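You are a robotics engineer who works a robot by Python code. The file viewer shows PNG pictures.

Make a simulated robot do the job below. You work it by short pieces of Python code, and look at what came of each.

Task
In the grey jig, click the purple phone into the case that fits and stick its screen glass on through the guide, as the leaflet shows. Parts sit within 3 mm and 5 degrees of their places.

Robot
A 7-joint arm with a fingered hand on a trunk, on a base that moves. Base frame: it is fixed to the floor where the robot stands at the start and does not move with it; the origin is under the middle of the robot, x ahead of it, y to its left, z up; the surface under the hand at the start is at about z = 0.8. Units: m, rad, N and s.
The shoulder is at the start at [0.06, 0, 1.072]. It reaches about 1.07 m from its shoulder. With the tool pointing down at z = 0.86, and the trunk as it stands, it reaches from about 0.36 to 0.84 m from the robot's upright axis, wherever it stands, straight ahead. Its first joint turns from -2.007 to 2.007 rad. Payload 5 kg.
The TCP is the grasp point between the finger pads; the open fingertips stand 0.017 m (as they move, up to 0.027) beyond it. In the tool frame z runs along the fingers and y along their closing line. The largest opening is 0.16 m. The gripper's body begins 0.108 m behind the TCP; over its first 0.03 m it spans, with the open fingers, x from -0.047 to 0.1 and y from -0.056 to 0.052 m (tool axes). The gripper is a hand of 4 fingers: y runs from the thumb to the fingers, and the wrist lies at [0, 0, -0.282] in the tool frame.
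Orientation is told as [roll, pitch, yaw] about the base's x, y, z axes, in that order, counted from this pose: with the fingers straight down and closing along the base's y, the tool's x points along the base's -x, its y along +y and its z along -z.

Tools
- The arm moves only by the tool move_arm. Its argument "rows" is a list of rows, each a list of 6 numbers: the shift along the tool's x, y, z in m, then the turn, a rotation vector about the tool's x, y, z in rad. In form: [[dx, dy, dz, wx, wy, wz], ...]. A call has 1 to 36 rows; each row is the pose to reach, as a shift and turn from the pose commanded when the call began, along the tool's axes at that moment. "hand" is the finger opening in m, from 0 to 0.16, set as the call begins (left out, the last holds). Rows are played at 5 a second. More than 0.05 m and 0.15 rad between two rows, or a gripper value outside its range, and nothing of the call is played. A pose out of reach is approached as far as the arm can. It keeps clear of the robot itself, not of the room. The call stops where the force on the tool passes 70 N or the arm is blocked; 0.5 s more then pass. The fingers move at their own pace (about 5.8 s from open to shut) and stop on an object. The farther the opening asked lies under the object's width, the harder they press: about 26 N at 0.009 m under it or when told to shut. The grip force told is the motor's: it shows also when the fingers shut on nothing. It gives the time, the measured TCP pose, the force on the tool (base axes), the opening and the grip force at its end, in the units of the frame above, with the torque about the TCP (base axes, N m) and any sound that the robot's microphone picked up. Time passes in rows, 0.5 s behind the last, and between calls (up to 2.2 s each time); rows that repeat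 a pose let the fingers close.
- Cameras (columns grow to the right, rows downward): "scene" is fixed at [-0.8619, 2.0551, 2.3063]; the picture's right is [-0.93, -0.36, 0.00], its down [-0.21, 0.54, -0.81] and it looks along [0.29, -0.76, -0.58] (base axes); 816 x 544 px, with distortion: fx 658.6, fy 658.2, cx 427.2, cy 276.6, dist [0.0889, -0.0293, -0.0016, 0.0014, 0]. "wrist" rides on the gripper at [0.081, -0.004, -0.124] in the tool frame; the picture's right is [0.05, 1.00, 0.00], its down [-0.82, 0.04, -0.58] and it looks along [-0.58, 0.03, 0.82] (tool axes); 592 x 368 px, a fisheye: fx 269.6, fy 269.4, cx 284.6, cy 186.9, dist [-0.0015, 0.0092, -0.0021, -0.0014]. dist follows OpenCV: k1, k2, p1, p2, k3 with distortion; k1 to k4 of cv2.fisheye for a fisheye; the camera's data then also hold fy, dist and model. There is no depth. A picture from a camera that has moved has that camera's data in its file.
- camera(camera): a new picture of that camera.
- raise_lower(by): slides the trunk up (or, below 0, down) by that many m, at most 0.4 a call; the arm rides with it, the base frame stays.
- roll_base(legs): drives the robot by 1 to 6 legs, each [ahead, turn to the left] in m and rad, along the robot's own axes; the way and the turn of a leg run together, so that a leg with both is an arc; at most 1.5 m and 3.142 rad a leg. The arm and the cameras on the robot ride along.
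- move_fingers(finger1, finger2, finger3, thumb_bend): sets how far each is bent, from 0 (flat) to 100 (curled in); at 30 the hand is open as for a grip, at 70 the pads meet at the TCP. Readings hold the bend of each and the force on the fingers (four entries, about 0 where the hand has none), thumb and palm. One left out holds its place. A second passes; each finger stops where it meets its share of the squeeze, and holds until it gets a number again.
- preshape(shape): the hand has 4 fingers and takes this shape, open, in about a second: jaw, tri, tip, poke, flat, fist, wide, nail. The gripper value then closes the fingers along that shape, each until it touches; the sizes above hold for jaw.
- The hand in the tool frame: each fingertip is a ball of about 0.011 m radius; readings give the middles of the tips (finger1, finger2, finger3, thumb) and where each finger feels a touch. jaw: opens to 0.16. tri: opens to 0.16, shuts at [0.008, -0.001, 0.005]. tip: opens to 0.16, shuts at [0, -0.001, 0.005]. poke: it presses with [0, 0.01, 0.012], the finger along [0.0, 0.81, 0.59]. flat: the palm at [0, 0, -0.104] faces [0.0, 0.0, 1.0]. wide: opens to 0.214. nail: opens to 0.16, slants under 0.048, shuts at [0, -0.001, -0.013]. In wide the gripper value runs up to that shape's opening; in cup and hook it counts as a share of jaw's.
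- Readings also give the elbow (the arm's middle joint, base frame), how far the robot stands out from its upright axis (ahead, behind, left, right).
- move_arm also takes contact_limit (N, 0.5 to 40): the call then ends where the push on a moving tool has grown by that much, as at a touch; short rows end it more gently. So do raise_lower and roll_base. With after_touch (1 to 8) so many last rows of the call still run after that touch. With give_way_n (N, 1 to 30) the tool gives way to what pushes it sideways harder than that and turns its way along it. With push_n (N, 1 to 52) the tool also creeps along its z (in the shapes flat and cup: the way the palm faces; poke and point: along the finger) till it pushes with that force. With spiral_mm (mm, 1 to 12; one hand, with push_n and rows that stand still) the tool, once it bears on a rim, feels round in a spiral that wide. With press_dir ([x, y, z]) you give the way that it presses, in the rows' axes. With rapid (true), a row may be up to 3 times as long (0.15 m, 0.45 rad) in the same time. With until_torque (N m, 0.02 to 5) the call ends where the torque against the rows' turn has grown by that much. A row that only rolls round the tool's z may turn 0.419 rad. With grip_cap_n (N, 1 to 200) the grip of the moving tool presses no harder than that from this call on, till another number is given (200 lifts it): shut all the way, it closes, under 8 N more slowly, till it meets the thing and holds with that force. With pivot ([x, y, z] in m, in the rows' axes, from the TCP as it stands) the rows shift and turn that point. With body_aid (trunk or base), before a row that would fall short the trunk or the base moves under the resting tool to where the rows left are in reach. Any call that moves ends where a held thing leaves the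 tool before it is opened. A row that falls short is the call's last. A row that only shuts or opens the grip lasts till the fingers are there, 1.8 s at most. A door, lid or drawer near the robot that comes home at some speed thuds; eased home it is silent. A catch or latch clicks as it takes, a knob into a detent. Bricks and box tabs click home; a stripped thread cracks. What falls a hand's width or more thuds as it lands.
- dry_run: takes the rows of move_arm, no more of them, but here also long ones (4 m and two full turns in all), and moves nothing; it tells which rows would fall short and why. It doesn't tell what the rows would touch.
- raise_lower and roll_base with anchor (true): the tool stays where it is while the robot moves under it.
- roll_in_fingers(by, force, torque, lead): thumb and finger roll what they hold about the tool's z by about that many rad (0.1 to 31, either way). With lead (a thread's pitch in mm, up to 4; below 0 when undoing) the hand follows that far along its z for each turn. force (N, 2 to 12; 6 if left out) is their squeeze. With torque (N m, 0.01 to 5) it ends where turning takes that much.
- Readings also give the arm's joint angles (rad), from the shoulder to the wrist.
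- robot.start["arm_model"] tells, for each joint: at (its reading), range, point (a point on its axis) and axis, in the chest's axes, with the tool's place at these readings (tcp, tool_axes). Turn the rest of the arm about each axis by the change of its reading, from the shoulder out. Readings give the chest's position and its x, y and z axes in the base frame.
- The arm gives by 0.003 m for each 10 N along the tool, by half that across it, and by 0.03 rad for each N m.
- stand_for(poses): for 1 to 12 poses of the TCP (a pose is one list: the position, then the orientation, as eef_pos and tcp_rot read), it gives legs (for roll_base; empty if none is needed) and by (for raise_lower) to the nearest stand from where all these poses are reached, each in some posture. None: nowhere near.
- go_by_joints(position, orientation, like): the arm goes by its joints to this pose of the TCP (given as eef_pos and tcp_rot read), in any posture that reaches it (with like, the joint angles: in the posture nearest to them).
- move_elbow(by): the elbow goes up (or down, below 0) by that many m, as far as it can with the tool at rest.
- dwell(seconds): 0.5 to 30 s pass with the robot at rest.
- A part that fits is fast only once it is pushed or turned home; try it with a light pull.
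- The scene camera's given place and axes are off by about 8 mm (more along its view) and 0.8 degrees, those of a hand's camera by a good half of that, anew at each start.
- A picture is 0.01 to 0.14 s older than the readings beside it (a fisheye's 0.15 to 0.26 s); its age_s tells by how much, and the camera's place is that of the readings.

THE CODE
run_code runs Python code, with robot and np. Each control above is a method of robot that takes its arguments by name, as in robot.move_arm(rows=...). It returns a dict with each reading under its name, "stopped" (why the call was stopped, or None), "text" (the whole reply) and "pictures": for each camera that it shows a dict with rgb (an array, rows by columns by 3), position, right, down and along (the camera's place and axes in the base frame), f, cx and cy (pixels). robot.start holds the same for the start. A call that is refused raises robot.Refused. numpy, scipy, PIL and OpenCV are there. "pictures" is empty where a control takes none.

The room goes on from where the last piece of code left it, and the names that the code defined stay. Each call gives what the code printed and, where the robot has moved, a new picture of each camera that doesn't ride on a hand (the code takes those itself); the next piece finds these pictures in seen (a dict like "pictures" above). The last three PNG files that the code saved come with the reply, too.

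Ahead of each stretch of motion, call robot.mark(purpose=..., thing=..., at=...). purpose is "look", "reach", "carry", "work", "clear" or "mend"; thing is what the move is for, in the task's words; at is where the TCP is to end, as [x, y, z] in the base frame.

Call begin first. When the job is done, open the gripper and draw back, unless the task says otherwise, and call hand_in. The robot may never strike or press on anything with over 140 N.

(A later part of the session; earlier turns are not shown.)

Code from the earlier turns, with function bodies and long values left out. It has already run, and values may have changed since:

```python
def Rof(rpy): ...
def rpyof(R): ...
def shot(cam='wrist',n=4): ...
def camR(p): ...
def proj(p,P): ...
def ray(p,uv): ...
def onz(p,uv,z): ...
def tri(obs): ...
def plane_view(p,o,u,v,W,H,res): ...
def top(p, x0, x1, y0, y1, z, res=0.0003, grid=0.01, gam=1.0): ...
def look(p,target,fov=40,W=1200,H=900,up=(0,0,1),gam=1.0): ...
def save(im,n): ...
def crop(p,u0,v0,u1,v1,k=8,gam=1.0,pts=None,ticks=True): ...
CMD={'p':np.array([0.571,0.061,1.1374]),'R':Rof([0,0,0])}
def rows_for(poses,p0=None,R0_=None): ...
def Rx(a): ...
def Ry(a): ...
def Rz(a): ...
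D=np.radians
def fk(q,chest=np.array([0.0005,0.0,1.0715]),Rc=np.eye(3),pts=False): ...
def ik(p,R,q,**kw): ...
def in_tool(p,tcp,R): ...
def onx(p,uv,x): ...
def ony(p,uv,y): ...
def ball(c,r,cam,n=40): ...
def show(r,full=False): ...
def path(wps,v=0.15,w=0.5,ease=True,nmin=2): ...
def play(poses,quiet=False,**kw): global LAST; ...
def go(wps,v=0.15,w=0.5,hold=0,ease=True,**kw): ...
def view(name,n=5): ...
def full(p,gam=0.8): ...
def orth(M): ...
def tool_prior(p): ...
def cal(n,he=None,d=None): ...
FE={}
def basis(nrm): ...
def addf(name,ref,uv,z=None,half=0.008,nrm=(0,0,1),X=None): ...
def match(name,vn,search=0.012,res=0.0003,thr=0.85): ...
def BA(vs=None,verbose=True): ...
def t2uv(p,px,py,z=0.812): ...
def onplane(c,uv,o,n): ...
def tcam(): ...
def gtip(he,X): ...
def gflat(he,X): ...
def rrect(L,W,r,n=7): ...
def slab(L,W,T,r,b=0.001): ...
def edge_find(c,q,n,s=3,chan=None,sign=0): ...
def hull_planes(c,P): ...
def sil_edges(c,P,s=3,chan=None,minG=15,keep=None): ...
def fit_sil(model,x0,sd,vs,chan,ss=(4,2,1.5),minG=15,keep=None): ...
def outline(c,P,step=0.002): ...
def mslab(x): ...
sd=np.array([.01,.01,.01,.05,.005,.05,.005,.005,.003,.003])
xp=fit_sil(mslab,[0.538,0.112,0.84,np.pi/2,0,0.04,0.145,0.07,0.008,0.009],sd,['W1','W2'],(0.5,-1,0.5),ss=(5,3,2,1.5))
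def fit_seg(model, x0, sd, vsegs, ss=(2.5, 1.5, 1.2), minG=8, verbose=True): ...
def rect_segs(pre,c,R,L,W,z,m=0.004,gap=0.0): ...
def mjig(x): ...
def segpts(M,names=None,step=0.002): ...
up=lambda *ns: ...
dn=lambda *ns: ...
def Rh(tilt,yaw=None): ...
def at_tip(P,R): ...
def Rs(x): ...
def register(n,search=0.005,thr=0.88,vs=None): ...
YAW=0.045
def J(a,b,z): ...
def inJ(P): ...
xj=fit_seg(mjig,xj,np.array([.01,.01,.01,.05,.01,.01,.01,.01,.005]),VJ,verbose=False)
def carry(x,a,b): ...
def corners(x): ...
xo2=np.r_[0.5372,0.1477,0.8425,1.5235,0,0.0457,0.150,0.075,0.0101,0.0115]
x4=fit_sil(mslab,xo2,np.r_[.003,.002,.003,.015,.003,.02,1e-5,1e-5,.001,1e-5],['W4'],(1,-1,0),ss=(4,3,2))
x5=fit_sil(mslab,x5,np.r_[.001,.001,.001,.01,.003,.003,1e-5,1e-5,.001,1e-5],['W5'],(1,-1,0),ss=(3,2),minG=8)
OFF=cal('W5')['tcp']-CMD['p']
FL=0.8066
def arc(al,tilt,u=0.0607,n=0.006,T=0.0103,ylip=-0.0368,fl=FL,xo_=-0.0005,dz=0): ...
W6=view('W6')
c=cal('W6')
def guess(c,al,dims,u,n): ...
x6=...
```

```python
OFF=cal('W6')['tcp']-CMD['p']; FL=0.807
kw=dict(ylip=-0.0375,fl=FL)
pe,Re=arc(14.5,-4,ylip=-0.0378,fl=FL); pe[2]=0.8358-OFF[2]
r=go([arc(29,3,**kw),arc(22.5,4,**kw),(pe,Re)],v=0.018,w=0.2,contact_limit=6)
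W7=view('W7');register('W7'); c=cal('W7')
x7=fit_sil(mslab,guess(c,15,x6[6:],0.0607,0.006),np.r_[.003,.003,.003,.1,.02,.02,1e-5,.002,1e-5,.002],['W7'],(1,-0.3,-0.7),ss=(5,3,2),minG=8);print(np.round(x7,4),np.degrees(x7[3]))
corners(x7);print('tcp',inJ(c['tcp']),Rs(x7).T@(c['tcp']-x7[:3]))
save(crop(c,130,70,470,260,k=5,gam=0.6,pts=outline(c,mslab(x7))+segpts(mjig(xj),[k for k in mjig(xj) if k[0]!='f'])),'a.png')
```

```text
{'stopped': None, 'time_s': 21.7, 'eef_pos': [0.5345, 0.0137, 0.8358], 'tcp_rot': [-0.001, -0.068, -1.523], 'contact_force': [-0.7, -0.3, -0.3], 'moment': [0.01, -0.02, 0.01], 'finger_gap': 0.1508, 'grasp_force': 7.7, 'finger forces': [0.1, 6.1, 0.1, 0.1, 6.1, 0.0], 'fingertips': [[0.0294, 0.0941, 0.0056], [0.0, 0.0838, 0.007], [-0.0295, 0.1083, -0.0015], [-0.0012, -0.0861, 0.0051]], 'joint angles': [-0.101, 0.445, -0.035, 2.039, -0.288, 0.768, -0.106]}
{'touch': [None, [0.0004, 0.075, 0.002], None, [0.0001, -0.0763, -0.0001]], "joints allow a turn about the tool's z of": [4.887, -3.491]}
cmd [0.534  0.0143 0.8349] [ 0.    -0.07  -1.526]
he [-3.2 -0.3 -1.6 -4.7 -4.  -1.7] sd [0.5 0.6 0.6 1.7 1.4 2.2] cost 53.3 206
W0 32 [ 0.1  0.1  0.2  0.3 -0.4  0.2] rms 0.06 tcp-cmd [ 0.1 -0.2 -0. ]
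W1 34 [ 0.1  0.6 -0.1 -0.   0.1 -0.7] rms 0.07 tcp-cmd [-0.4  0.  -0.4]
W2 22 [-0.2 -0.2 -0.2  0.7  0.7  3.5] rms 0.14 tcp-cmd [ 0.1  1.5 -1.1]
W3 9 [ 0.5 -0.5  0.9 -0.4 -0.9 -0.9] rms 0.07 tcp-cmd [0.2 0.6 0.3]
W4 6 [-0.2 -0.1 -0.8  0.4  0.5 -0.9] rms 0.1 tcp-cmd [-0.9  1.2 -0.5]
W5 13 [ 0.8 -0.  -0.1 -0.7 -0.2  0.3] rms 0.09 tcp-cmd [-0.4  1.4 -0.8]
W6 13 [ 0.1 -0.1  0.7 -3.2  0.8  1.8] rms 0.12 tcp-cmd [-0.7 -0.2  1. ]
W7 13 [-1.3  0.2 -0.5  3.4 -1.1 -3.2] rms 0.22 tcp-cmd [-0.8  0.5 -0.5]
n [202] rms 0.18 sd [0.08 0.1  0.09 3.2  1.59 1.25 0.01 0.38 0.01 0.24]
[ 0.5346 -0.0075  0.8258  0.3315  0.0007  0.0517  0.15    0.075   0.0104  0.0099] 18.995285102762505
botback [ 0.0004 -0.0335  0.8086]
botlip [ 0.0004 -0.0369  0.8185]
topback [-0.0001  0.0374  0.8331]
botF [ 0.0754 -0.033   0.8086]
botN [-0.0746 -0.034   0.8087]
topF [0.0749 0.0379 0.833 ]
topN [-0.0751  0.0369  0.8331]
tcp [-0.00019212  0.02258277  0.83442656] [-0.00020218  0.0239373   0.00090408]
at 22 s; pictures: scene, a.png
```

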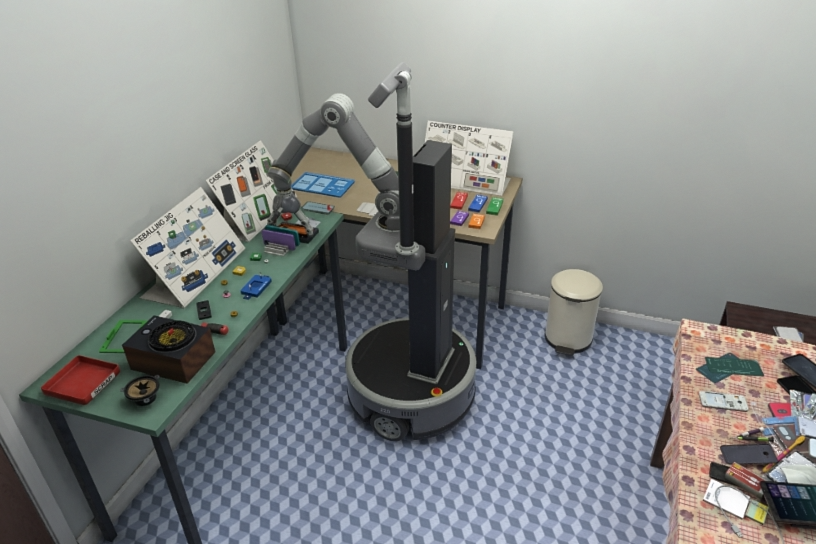

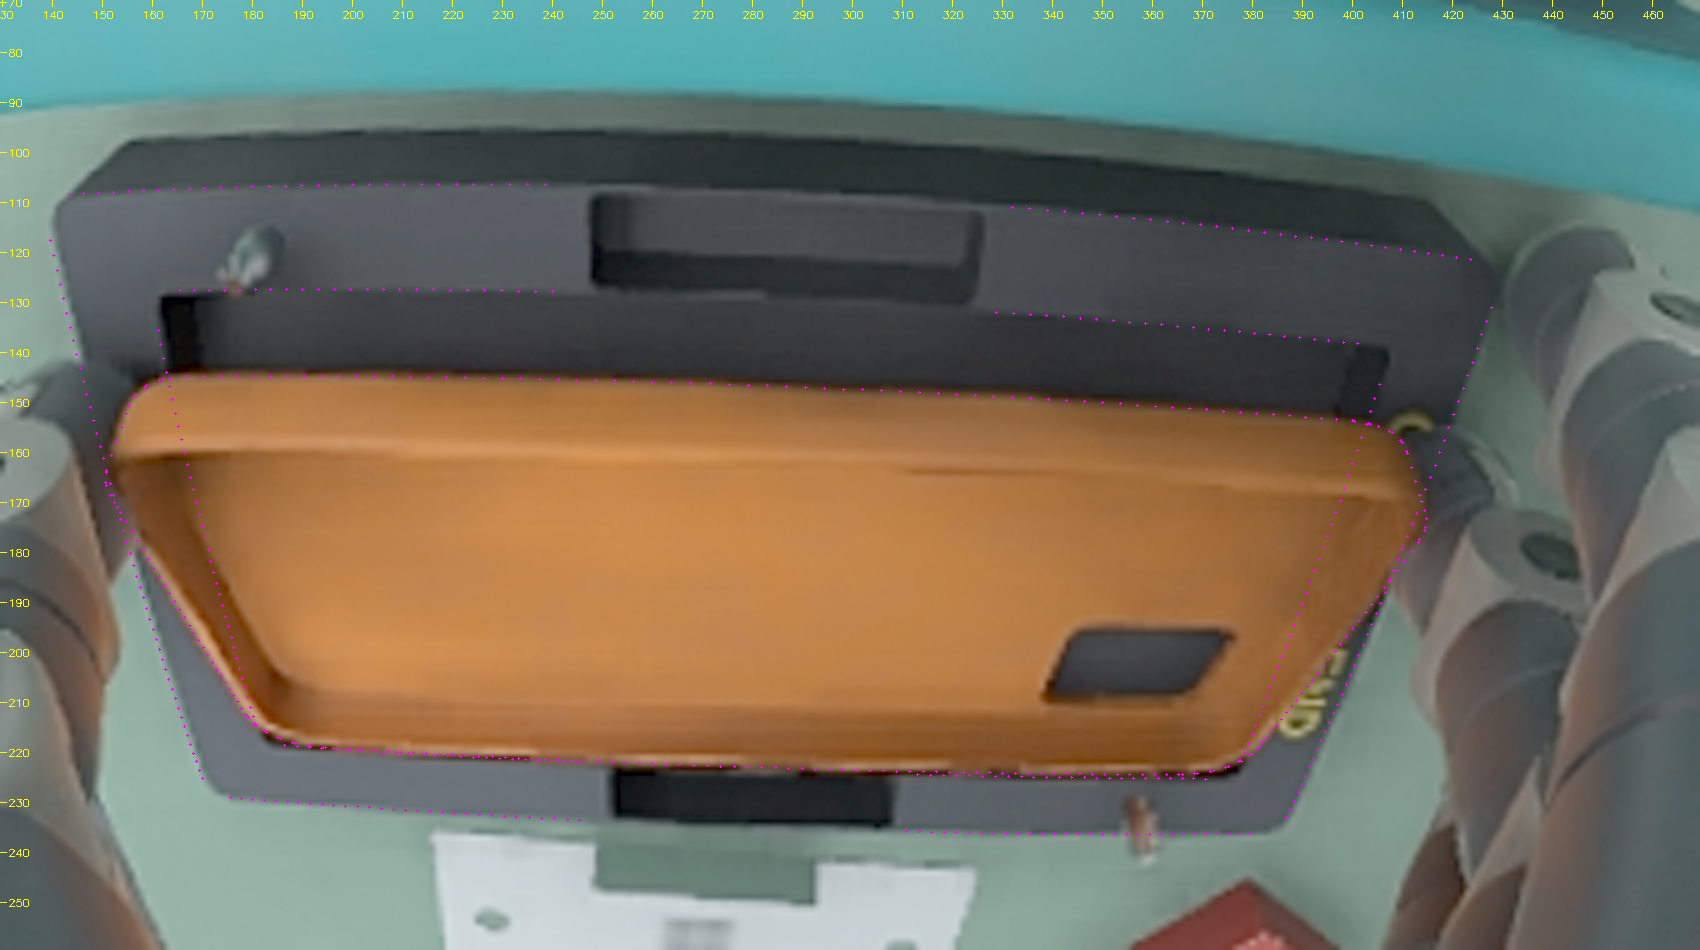

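```python
def resid(v):
    c=cal(v);print(v,{k:(np.round(proj(c,f['X'])-f['obs'][v],1).tolist(),f['sc'].get(v)) for k,f in FE.items() if v in f['obs']})
resid('W6');resid('W7')
save(full(W7),'a.png')
S2=shot('scene',3); save(crop(S2,245,150,340,255,k=11,gam=0.7),'b.png')
```

```text
W6 {'red': ([0.2, 0.2], 0.93), 'st1': ([0.1, 0.1], 0.98), 'st2': ([-0.1, 0.0], 0.98), 'stc': ([0.0, 0.1], 0.9), 'stA': ([0.0, 0.1], 0.99), 'stB': ([-0.1, 0.1], 0.99), 'stC': ([0.1, 0.0], 0.99), 'stD': ([-0.1, 0.1], 1.0), 'jigc': ([-0.0, -0.1], 0.99), 'jigd': ([0.2, -0.1], 0.98), 'L0': ([-0.0, -0.2], 0.95), 'L5': ([-0.3, -0.1], 0.98), 'L13': ([-0.1, 0.1], 0.95)}
W7 {'red': ([-0.2, -0.1], 0.93), 'st1': ([-0.2, -0.3], 0.97), 'st2': ([0.0, -0.1], 0.98), 'stc': ([-0.1, -0.1], 0.97), 'stA': ([-0.0, -0.1], 0.99), 'stB': ([-0.2, -0.2], 0.97), 'stC': ([0.1, 0.0], 0.99), 'stD': ([0.2, -0.0], 1.0), 'jigc': ([-0.0, 0.0], 0.99), 'jigd': ([-0.2, 0.2], 0.97), 'L0': ([-0.1, 0.5], 0.95), 'L5': ([0.4, 0.1], 0.97), 'L13': ([0.1, -0.7], 0.9)}
at 22 s; pictures: a.png, b.png
```

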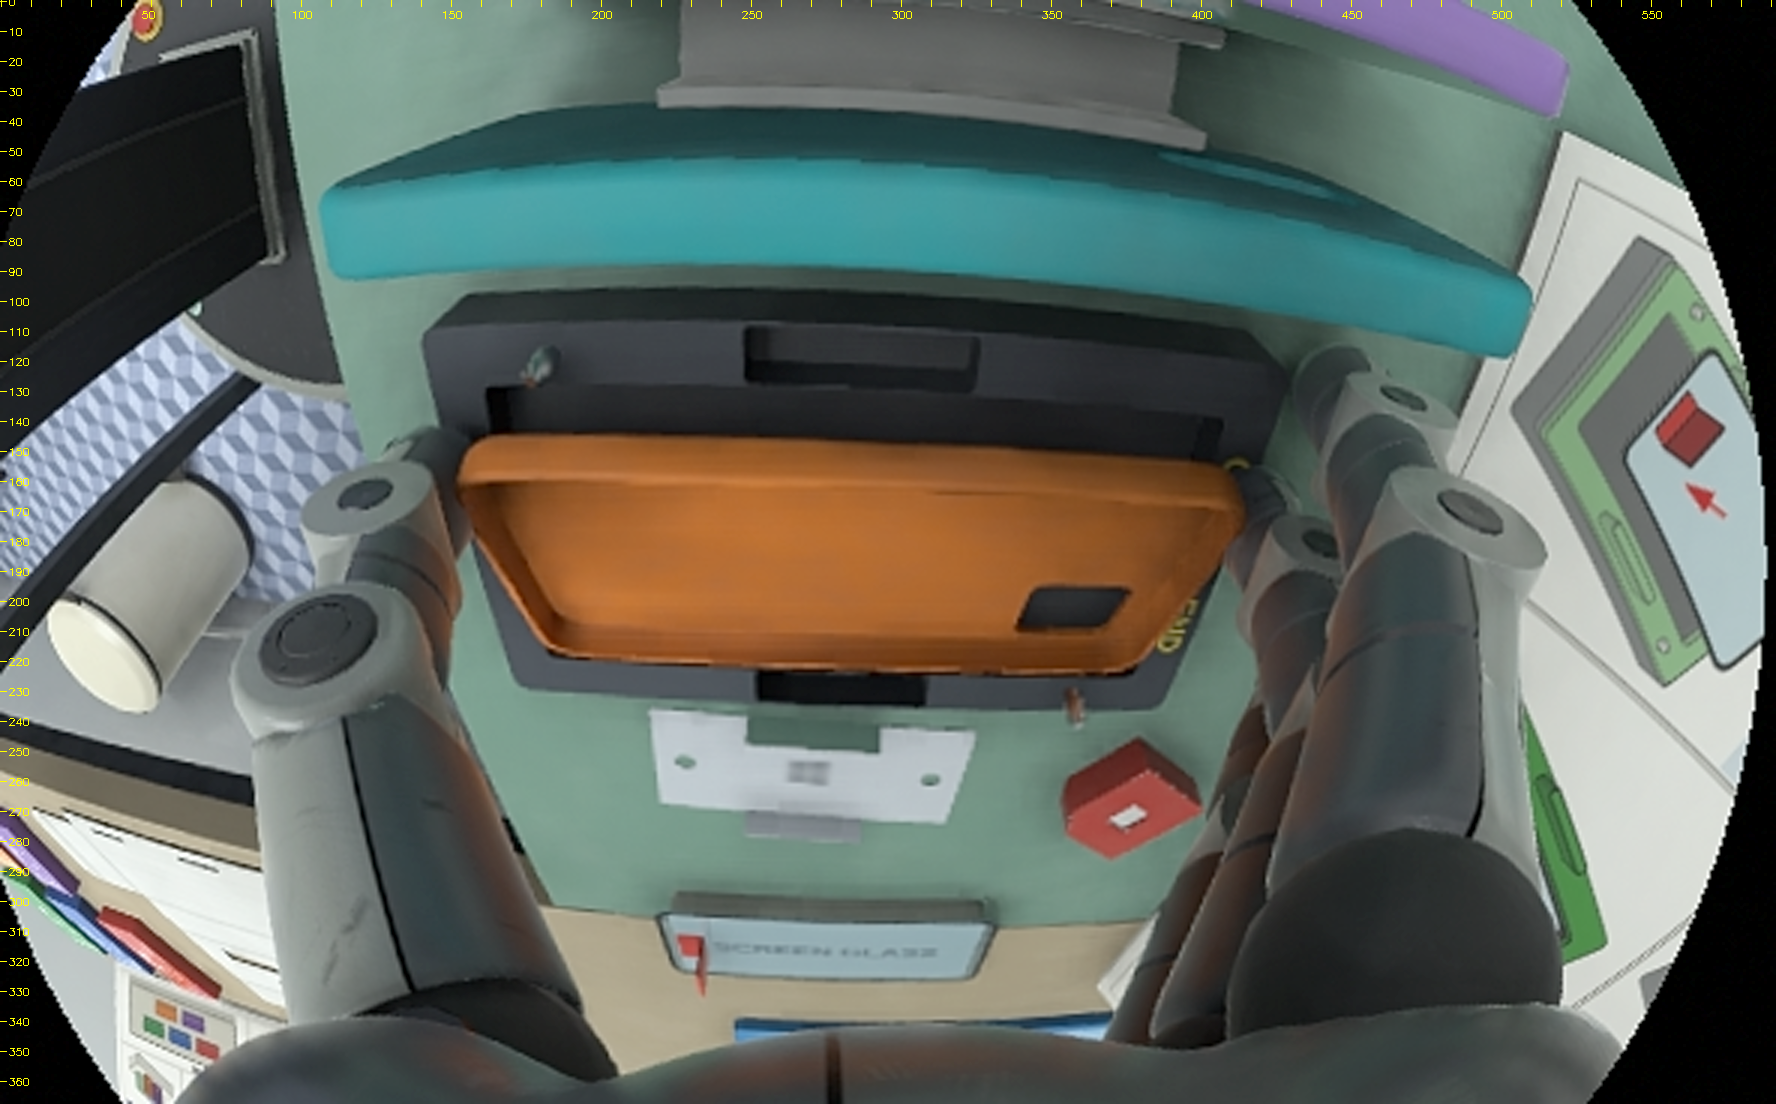

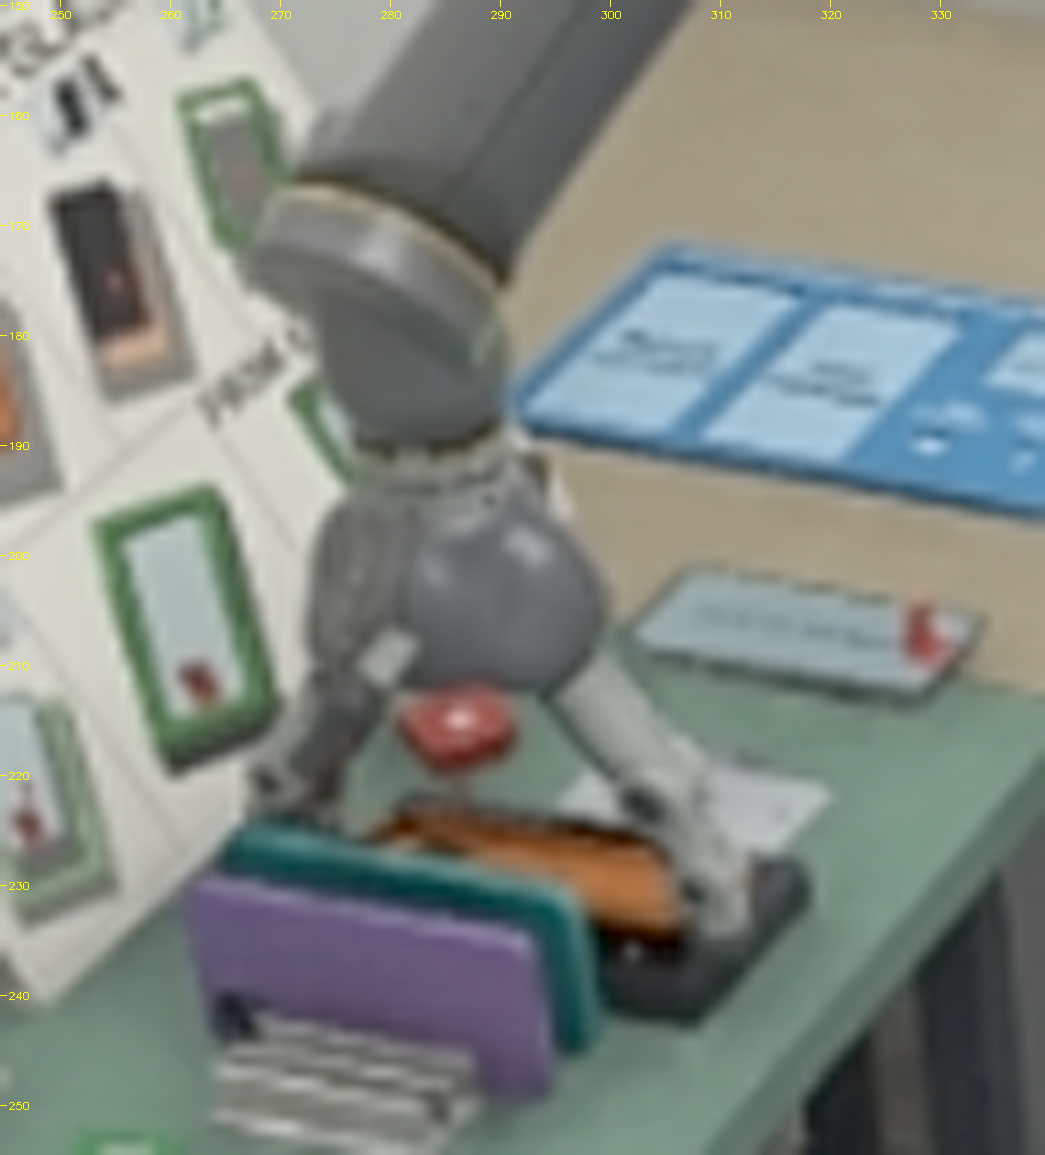

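```python
FE['L13']['obs'].pop('W7')
r=go([(CMD['p']+[0,-0.0015,0],Rh(-5.5,0.042))],v=0.01,w=0.1,contact_limit=4,quiet=True);print(r['stopped'],r['contact_force'],r['finger forces'])
robot.mark(purpose='clear',thing='orange case',at=list(map(float,CMD['p']+[0,0,0.06])))
ps_=[(CMD['p'],CMD['R'])]*3+path([(CMD['p']+[0,0.003,0.07],Rh(0))],v=0.09)
r=play(ps_,hand=0.16)
W8=view('W8');save(full(W8),'a.png')
```

```text
None [-0.1, -0.7, 2.4] [0.0, 6.9, 0.0, 0.0, 7.1, 0.1]
{'stopped': None, 'time_s': 26.0, 'eef_pos': [0.5347, 0.016, 0.9052], 'tcp_rot': [0.002, 0.0, -1.526], 'contact_force': [0.5, 0.2, 0.0], 'moment': [-0.02, 0.02, -0.02], 'finger_gap': 0.16, 'grasp_force': 0.1, 'finger forces': [0.0, 0.0, 0.0, 0.1, 0.1, 0.0], 'fingertips': [[0.0295, 0.1242, -0.015], [0.0004, 0.091, 0.0069], [-0.0302, 0.1224, -0.011], [-0.0002, -0.0932, 0.0045]], 'joint angles': [-0.04, 0.321, -0.005, 2.002, -0.253, 0.955, -0.262]}
{"joints allow a turn about the tool's z of": [5.236, -3.316]}
cmd [0.534  0.0158 0.9049] [ 0.     0.    -1.526]
at 26 s; pictures: scene, a.png
```

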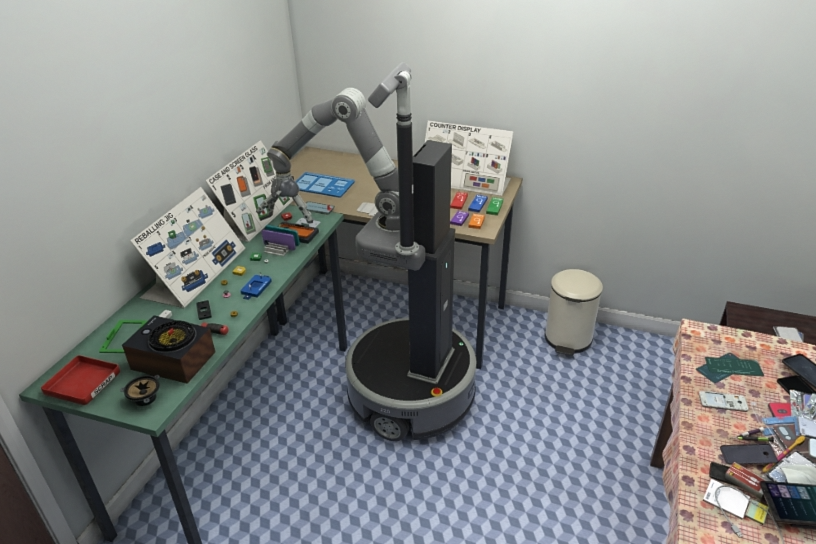

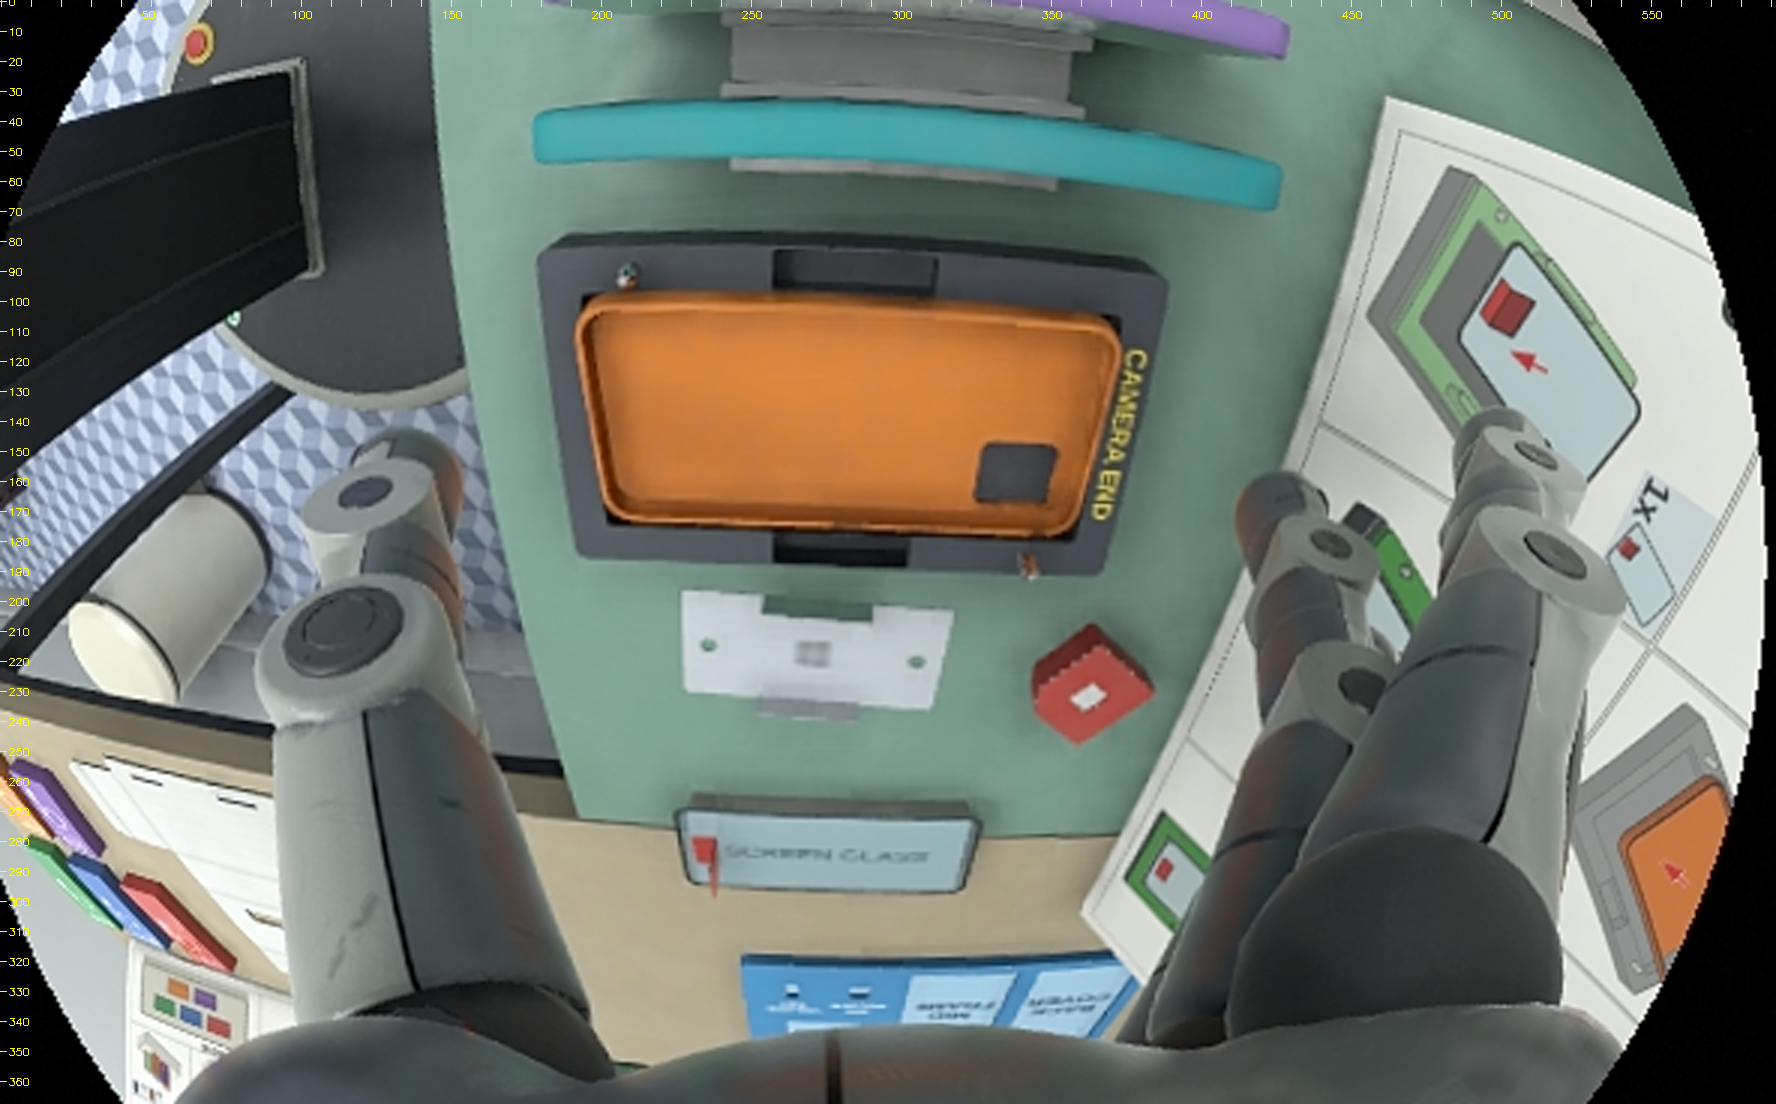

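```python
register('W8');c=cal('W8')
x8=fit_sil(mslab,np.r_[J(0,0.001,0.8175),D(8),0,YAW,0.15,0.0745,0.0103,0.0105],np.r_[.003,.003,.005,.1,.03,.02,1e-5,.0005,1e-5,.002],['W8'],(1,-0.3,-0.7),ss=(5,3,2),minG=8);print(np.round(x8,4),np.degrees(x8[3]))
corners(x8)
save(crop(c,170,70,400,200,k=7,gam=0.6,pts=outline(c,mslab(x8))+segpts(mjig(xj),[k for k in mjig(xj) if k[0]!='f'])),'a.png')
S2=shot('scene',3); save(crop(S2,255,195,340,255,k=14,gam=0.7),'b.png')
```

```text
he [-3.2 -0.3 -1.4 -4.6 -4.3 -2. ] sd [0.4 0.6 0.6 1.6 1.4 2.2] cost 54.7 234
W0 32 [ 0.   0.1  0.2  0.3 -0.4  0.2] rms 0.07 tcp-cmd [ 0.1 -0.2 -0.1]
W1 34 [ 0.1  0.7 -0.1  0.1  0.2 -0.6] rms 0.07 tcp-cmd [-0.4  0.1 -0.4]
W2 22 [-0.1 -0.1 -0.2  0.8  0.8  3.6] rms 0.14 tcp-cmd [ 0.1  1.6 -1. ]
W3 9 [ 0.5 -0.5  0.9 -0.3 -0.9 -0.8] rms 0.07 tcp-cmd [0.2 0.6 0.4]
W4 6 [-0.1 -0.1 -0.8  0.4  0.5 -0.9] rms 0.09 tcp-cmd [-0.9  1.3 -0.4]
W5 13 [ 0.9  0.1  0.  -0.6 -0.3  0.3] rms 0.09 tcp-cmd [-0.4  1.5 -0.7]
W6 13 [ 0.2  0.   0.8 -3.   0.9  1.9] rms 0.12 tcp-cmd [-0.6 -0.1  1.2]
W7 12 [-1.2  0.3 -0.4  3.5 -1.2 -3.2] rms 0.18 tcp-cmd [-0.7  0.5 -0.4]
W8 15 [-0.3 -0.6 -0.5 -0.8  0.1 -0.3] rms 0.09 tcp-cmd [-0.2  0.2 -0.9]
n [149] rms 0.16 sd [0.08 0.09 0.14 5.69 3.04 1.51 0.01 0.24 0.01 0.27]
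[ 0.5342 -0.007   0.8175  0.1304  0.0013  0.0491  0.15    0.0752  0.0103  0.01  ] 7.473886566068246
botback [-0.     -0.0358  0.8075]
botlip [-0.     -0.0372  0.8177]
topback [-0.0003  0.0387  0.8173]
botF [ 0.075  -0.0355  0.8074]
botN [-0.075  -0.0362  0.8076]
topF [0.0747 0.039  0.8172]
topN [-0.0753  0.0384  0.8174]
at 26 s; pictures: a.png, b.png
```

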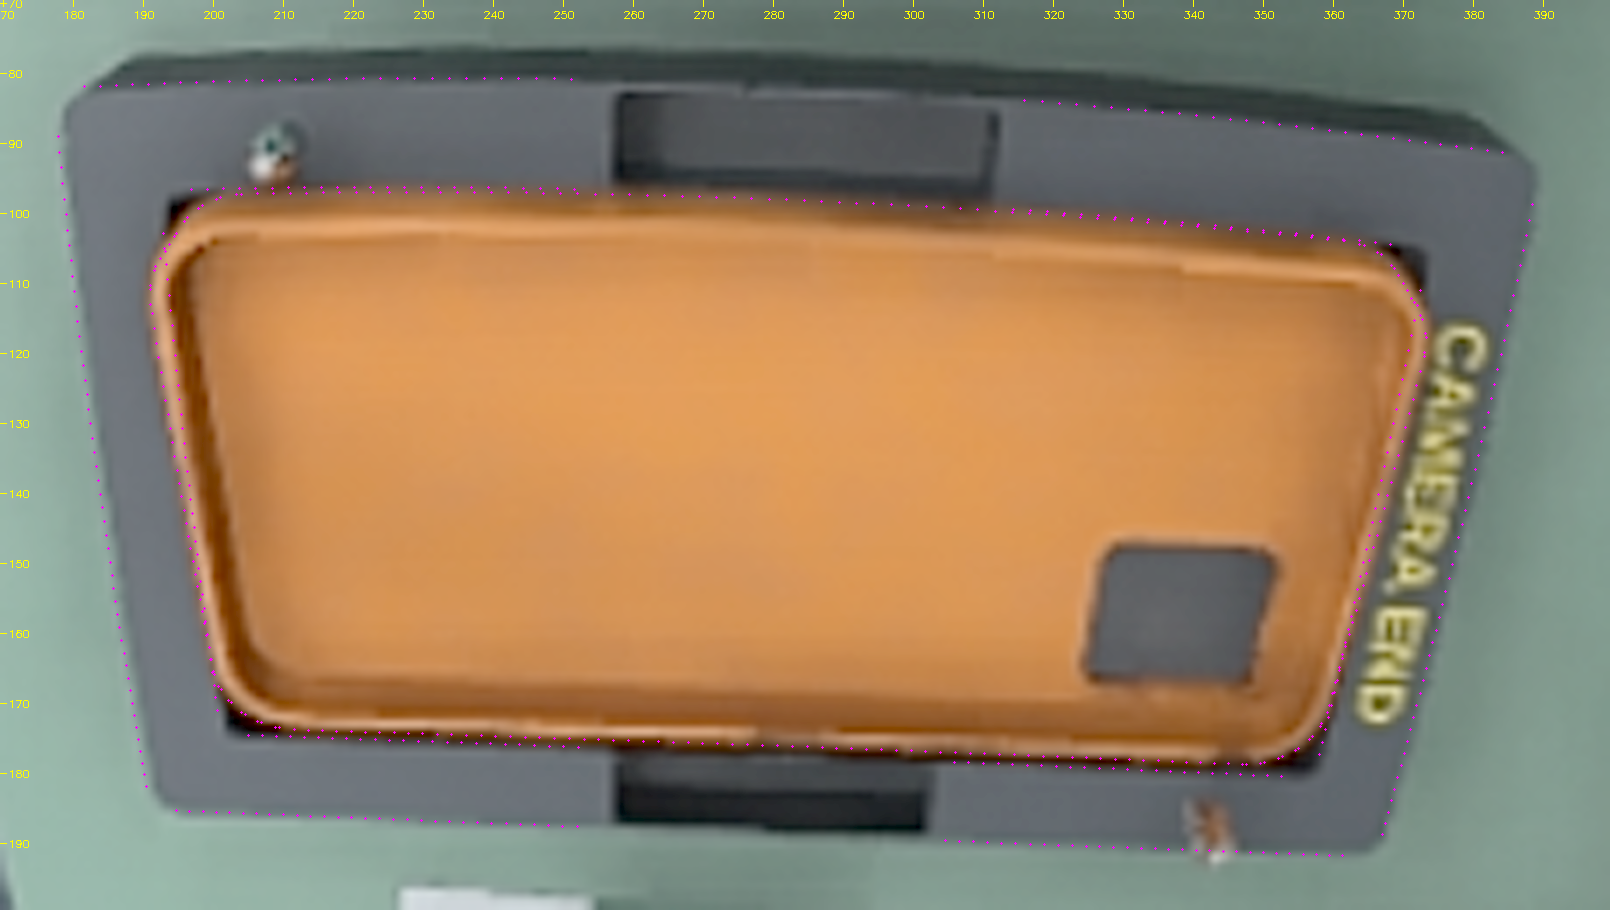

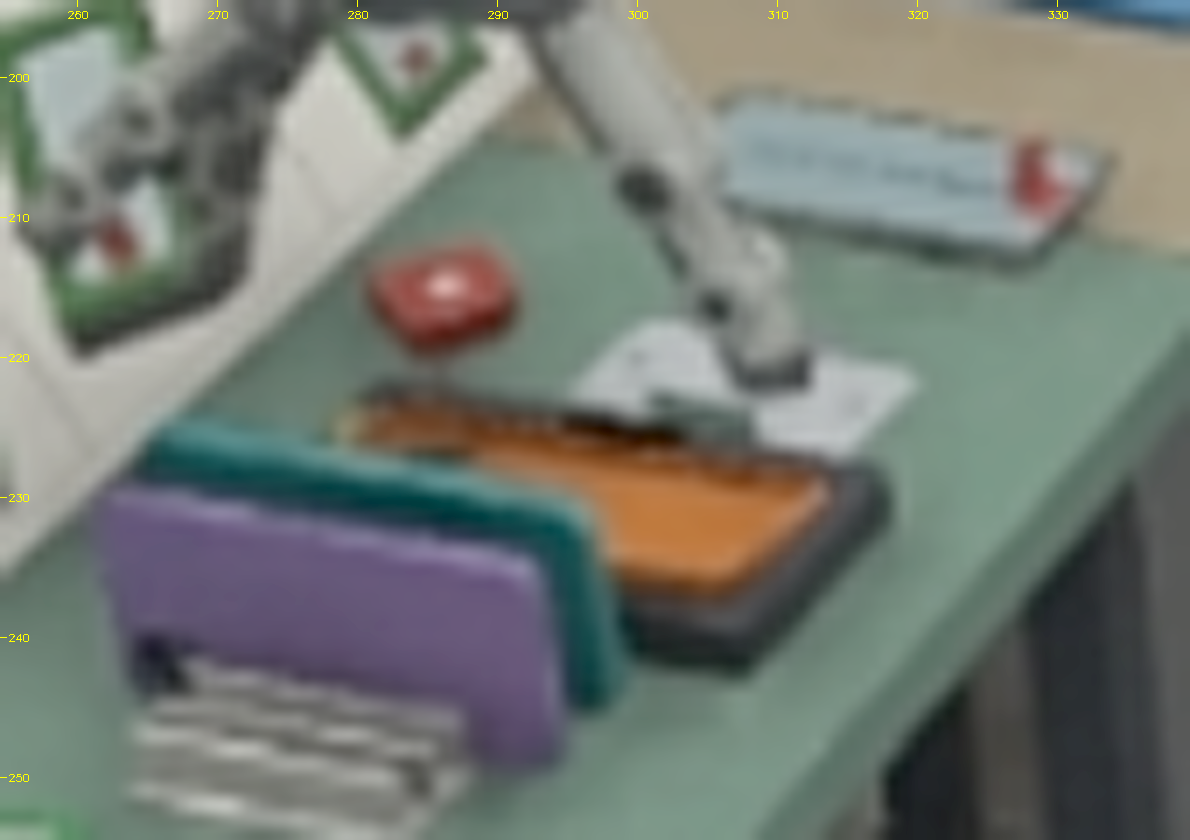

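```python
F2=np.array([0,0.0905,0.0068])
def at_pt(P,R,pt): return (np.array(P)-R@pt,R)
Rn=Rh(28)
robot.mark(purpose='work',thing='orange case',at=list(map(float,at_pt(J(0,0.035,0.8275),Rn,F2)[0])))
r=go([at_pt(J(0.015,0.042,0.872),Rh(24),F2),at_pt(J(0,0.049,0.838),Rn,F2)],v=0.1,w=0.45)
r=go([at_pt(J(0,0.0465,0.833),Rn,F2),at_pt(J(0,0.043,0.8318),Rn,F2),at_pt(J(0,0.034,0.8275),Rn,F2)],v=0.009,contact_limit=3.5)
W9=view('W9');save(full(W9),'a.png')
```

```text
{'stopped': None, 'time_s': 28.4, 'eef_pos': [0.4424, 0.0337, 0.8424], 'tcp_rot': [0.001, 0.485, -1.527], 'contact_force': [-0.5, 0.0, -0.1], 'moment': [0.02, 0.0, -0.01], 'finger_gap': 0.16, 'grasp_force': 0.1, 'finger forces': [0.1, 0.0, 0.0, 0.0, 0.1, 0.0], 'fingertips': [[0.0295, 0.1242, -0.015], [0.0004, 0.091, 0.0069], [-0.03, 0.1246, -0.0153], [-0.0002, -0.0932, 0.0045]], 'joint angles': [0.365, 0.37, 0.129, 2.276, 0.408, 0.873, -1.042]}
{"joints allow a turn about the tool's z of": [5.585, -3.316]}
cmd [0.4419 0.0339 0.844 ] [ 0.     0.489 -1.526]
{'stopped': None, 'time_s': 31.3, 'eef_pos': [0.441, 0.0184, 0.8329], 'tcp_rot': [0.003, 0.485, -1.527], 'contact_force': [0.9, 0.1, 0.9], 'moment': [-0.02, -0.01, -0.02], 'finger_gap': 0.16, 'grasp_force': 0.0, 'finger forces': [0.1, 0.3, 0.0, 0.0, 0.0, 0.1], 'fingertips': [[0.0295, 0.1242, -0.015], [0.0004, 0.091, 0.0069], [-0.03, 0.1246, -0.0153], [-0.0002, -0.0932, 0.0045]], 'joint angles': [0.391, 0.398, 0.119, 2.265, 0.405, 0.867, -1.077]}
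{"joints allow a turn about the tool's z of": [5.585, -3.142]}
cmd [0.4426 0.0189 0.8335] [ 0.     0.489 -1.526]
at 31 s; pictures: scene, a.png
```

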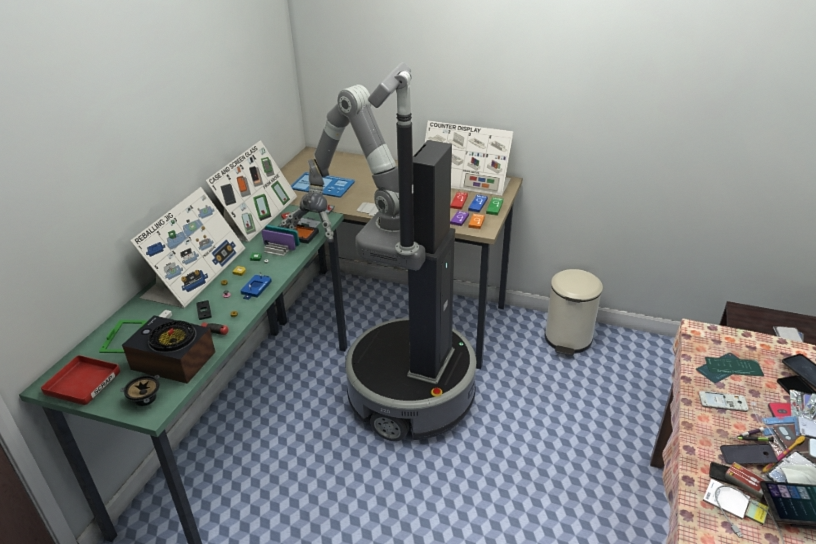

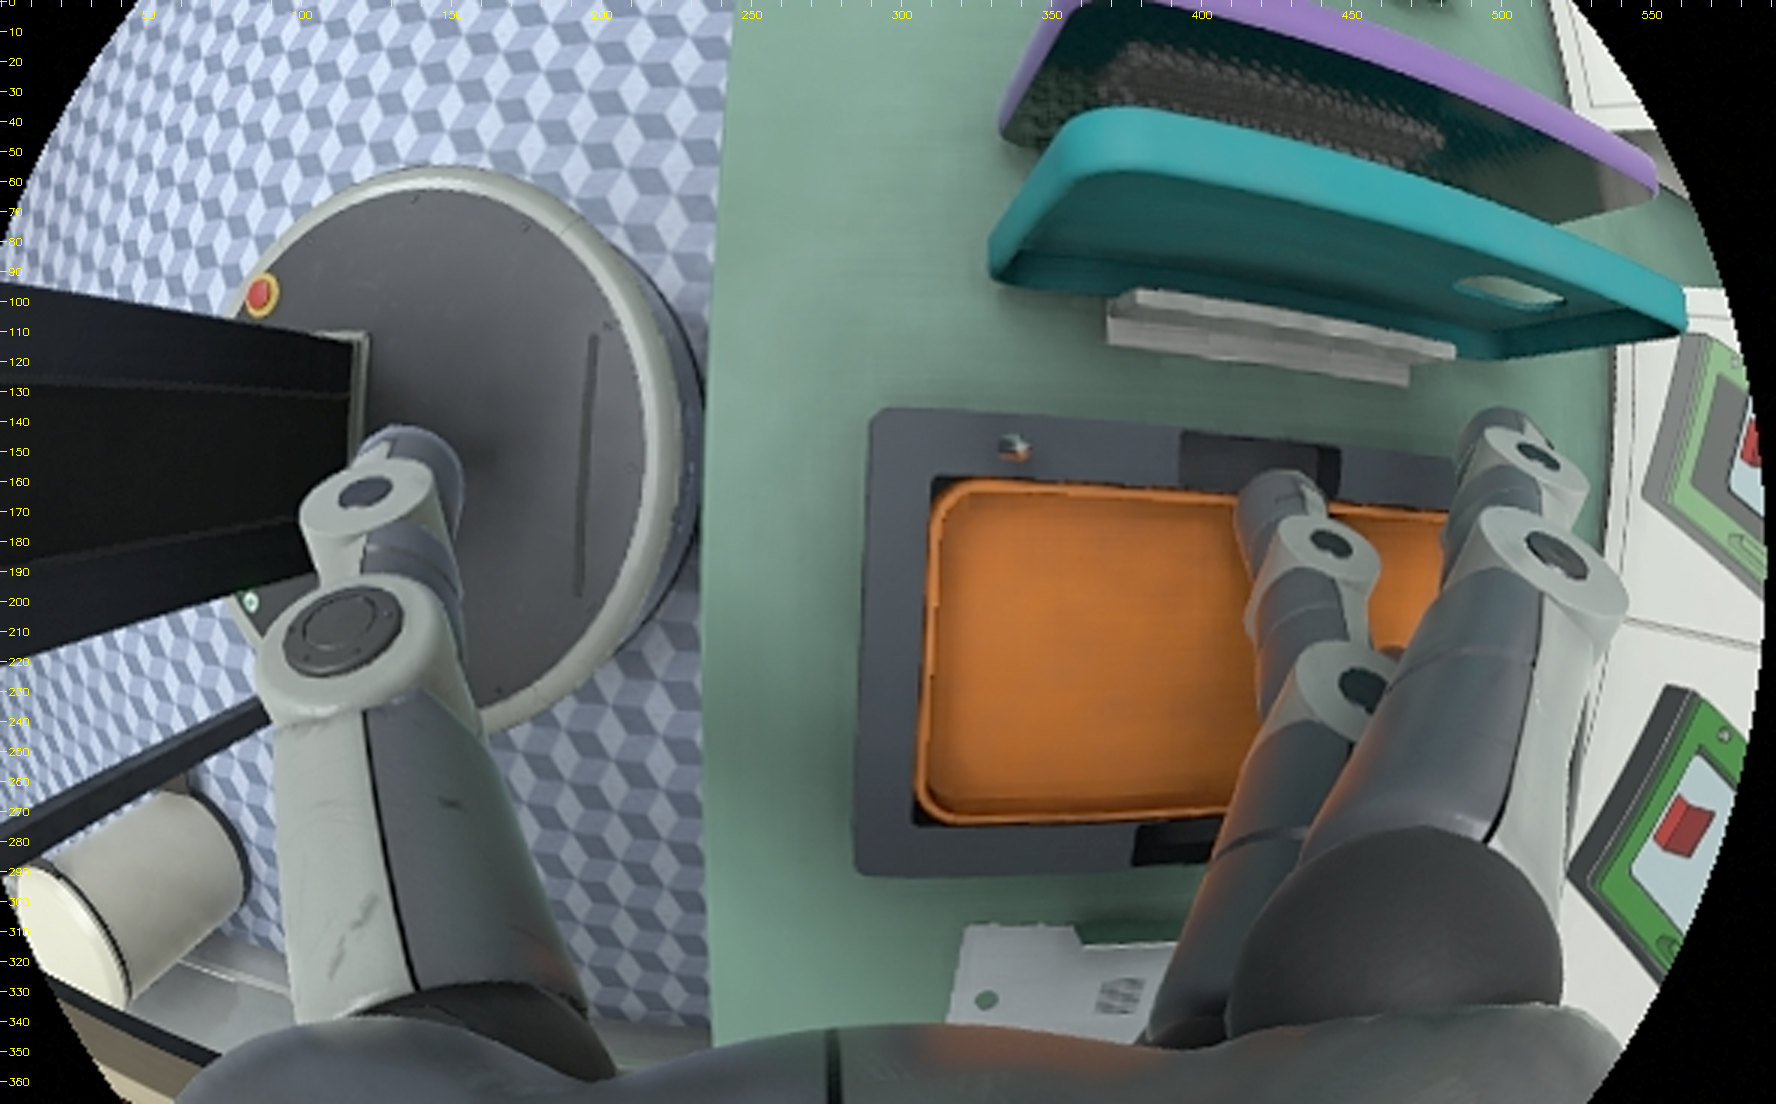

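```python
xp=fit_sil(mslab,xp,np.r_[sd[:6],.002,.001,.001,.002],['W1','W2','W3'],(0.5,-1,0.5),ss=(3,2,1.5));print(np.round(xp,4))
robot.mark(purpose='reach',thing='purple phone',at=[0.539,0.112,0.862])
p0=CMD['p']
r=go([(p0+[0.008,-0.002,0.045],Rh(26)),([0.505,0.055,0.918],Rh(18)),([0.5392,0.112,0.905],Rh(12))],v=0.12,w=0.4)
W10=view('W10');register('W10');c=cal('W10')
xp=fit_sil(mslab,xp,np.r_[sd[:6],.002,.001,.001,.002],['W1','W2','W3','W4','W10'],(0.5,-1,0.5),ss=(3,2,1.5));print(np.round(xp,4))
xc=fit_sil(mslab,np.r_[J(0,0,0.812),0,0,YAW,0.15,0.075,0.0103,0.0105],np.r_[.003,.003,.005,.1,.03,.02,1e-5,.0005,1e-5,.002],['W10'],(1,-0.3,-0.7),ss=(4,3,2),minG=8,keep=lambda X,q:X[2]>0.8125);print(np.round(xc,4),inJ(xc[:3]))
save(crop(c,0,0,592,368,k=3,gam=0.8,pts=outline(c,mslab(xp))+outline(c,mslab(xc))),'a.png')
```

```text
n [97, 67, 71] rms 0.16 sd [0.07 0.04 0.64 1.99 2.94 0.75 0.31 1.   0.13 0.58]
[ 0.5394  0.1116  0.8409  1.561  -0.0062  0.0483  0.1462  0.07    0.0081  0.0113]
{'stopped': None, 'time_s': 34.0, 'eef_pos': [0.5386, 0.1123, 0.9053], 'tcp_rot': [-0.003, 0.21, -1.529], 'contact_force': [0.0, 0.0, -0.5], 'moment': [-0.01, 0.0, 0.01], 'finger_gap': 0.16, 'grasp_force': 0.1, 'finger forces': [0.0, 0.0, 0.0, 0.0, 0.1, 0.0], 'fingertips': [[0.0295, 0.1242, -0.015], [0.0004, 0.091, 0.0069], [-0.03, 0.1246, -0.0153], [-0.0002, -0.0932, 0.0045]], 'joint angles': [-0.014, 0.356, 0.113, 1.97, -0.021, 0.955, -0.337]}
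{"joints allow a turn about the tool's z of": [5.061, -3.316]}
cmd [0.5392 0.112  0.905 ] [ 0.     0.209 -1.526]
he [-3.2 -0.2 -1.4 -4.2 -4.5 -1.8] sd [0.4 0.6 0.6 1.6 1.4 2.1] cost 57.7 262
W0 32 [ 0.   0.1  0.2  0.3 -0.3  0.1] rms 0.07 tcp-cmd [ 0.  -0.2 -0.1]
W1 34 [ 0.1  0.7 -0.1  0.2  0.1 -0.8] rms 0.07 tcp-cmd [-0.4  0.1 -0.4]
W2 22 [-0.1 -0.1 -0.2  0.9  0.6  3.4] rms 0.13 tcp-cmd [ 0.2  1.5 -1. ]
W3 9 [ 0.6 -0.6  0.9 -0.3 -1.  -0.9] rms 0.07 tcp-cmd [0.3 0.5 0.4]
W4 6 [-0.1 -0.2 -0.7  0.5  0.4 -1. ] rms 0.1 tcp-cmd [-0.9  1.2 -0.4]
W5 13 [ 0.9  0.1  0.1 -0.5 -0.4  0.2] rms 0.1 tcp-cmd [-0.4  1.5 -0.7]
W6 13 [ 0.2 -0.   0.8 -3.   0.7  1.7] rms 0.12 tcp-cmd [-0.6 -0.1  1.2]
W7 12 [-1.2  0.2 -0.4  3.6 -1.3 -3.4] rms 0.18 tcp-cmd [-0.8  0.5 -0.4]
W8 15 [-0.3 -0.6 -0.5 -0.8 -0.  -0.4] rms 0.09 tcp-cmd [-0.2  0.2 -0.8]
W9 0 [-0. -0.  0. -0. -0.  0.] rms None tcp-cmd [-1.   0.  -0.6]
W10 14 [-0.2  0.5 -0.1 -0.3  0.8  1.1] rms 0.08 tcp-cmd [-0.5  1.3 -0. ]
n [96, 66, 67, 43, 83] rms 0.19 sd [0.05 0.04 0.59 1.78 2.64 0.75 0.25 1.   0.11 0.46]
[ 0.5392  0.1115  0.8431  1.5544 -0.0025  0.0476  0.1459  0.07    0.0076  0.0123]
n [82] rms 0.09 sd [ 0.09  0.38  0.2  11.19  3.47  3.21  0.01  0.39  0.01  0.47]
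[ 0.5346 -0.0078  0.8133 -0.005  -0.0021  0.0473  0.15    0.0753  0.0103  0.0103] [ 0.00020513 -0.00003505  0.81332568]
at 34 s; pictures: scene, a.png
```

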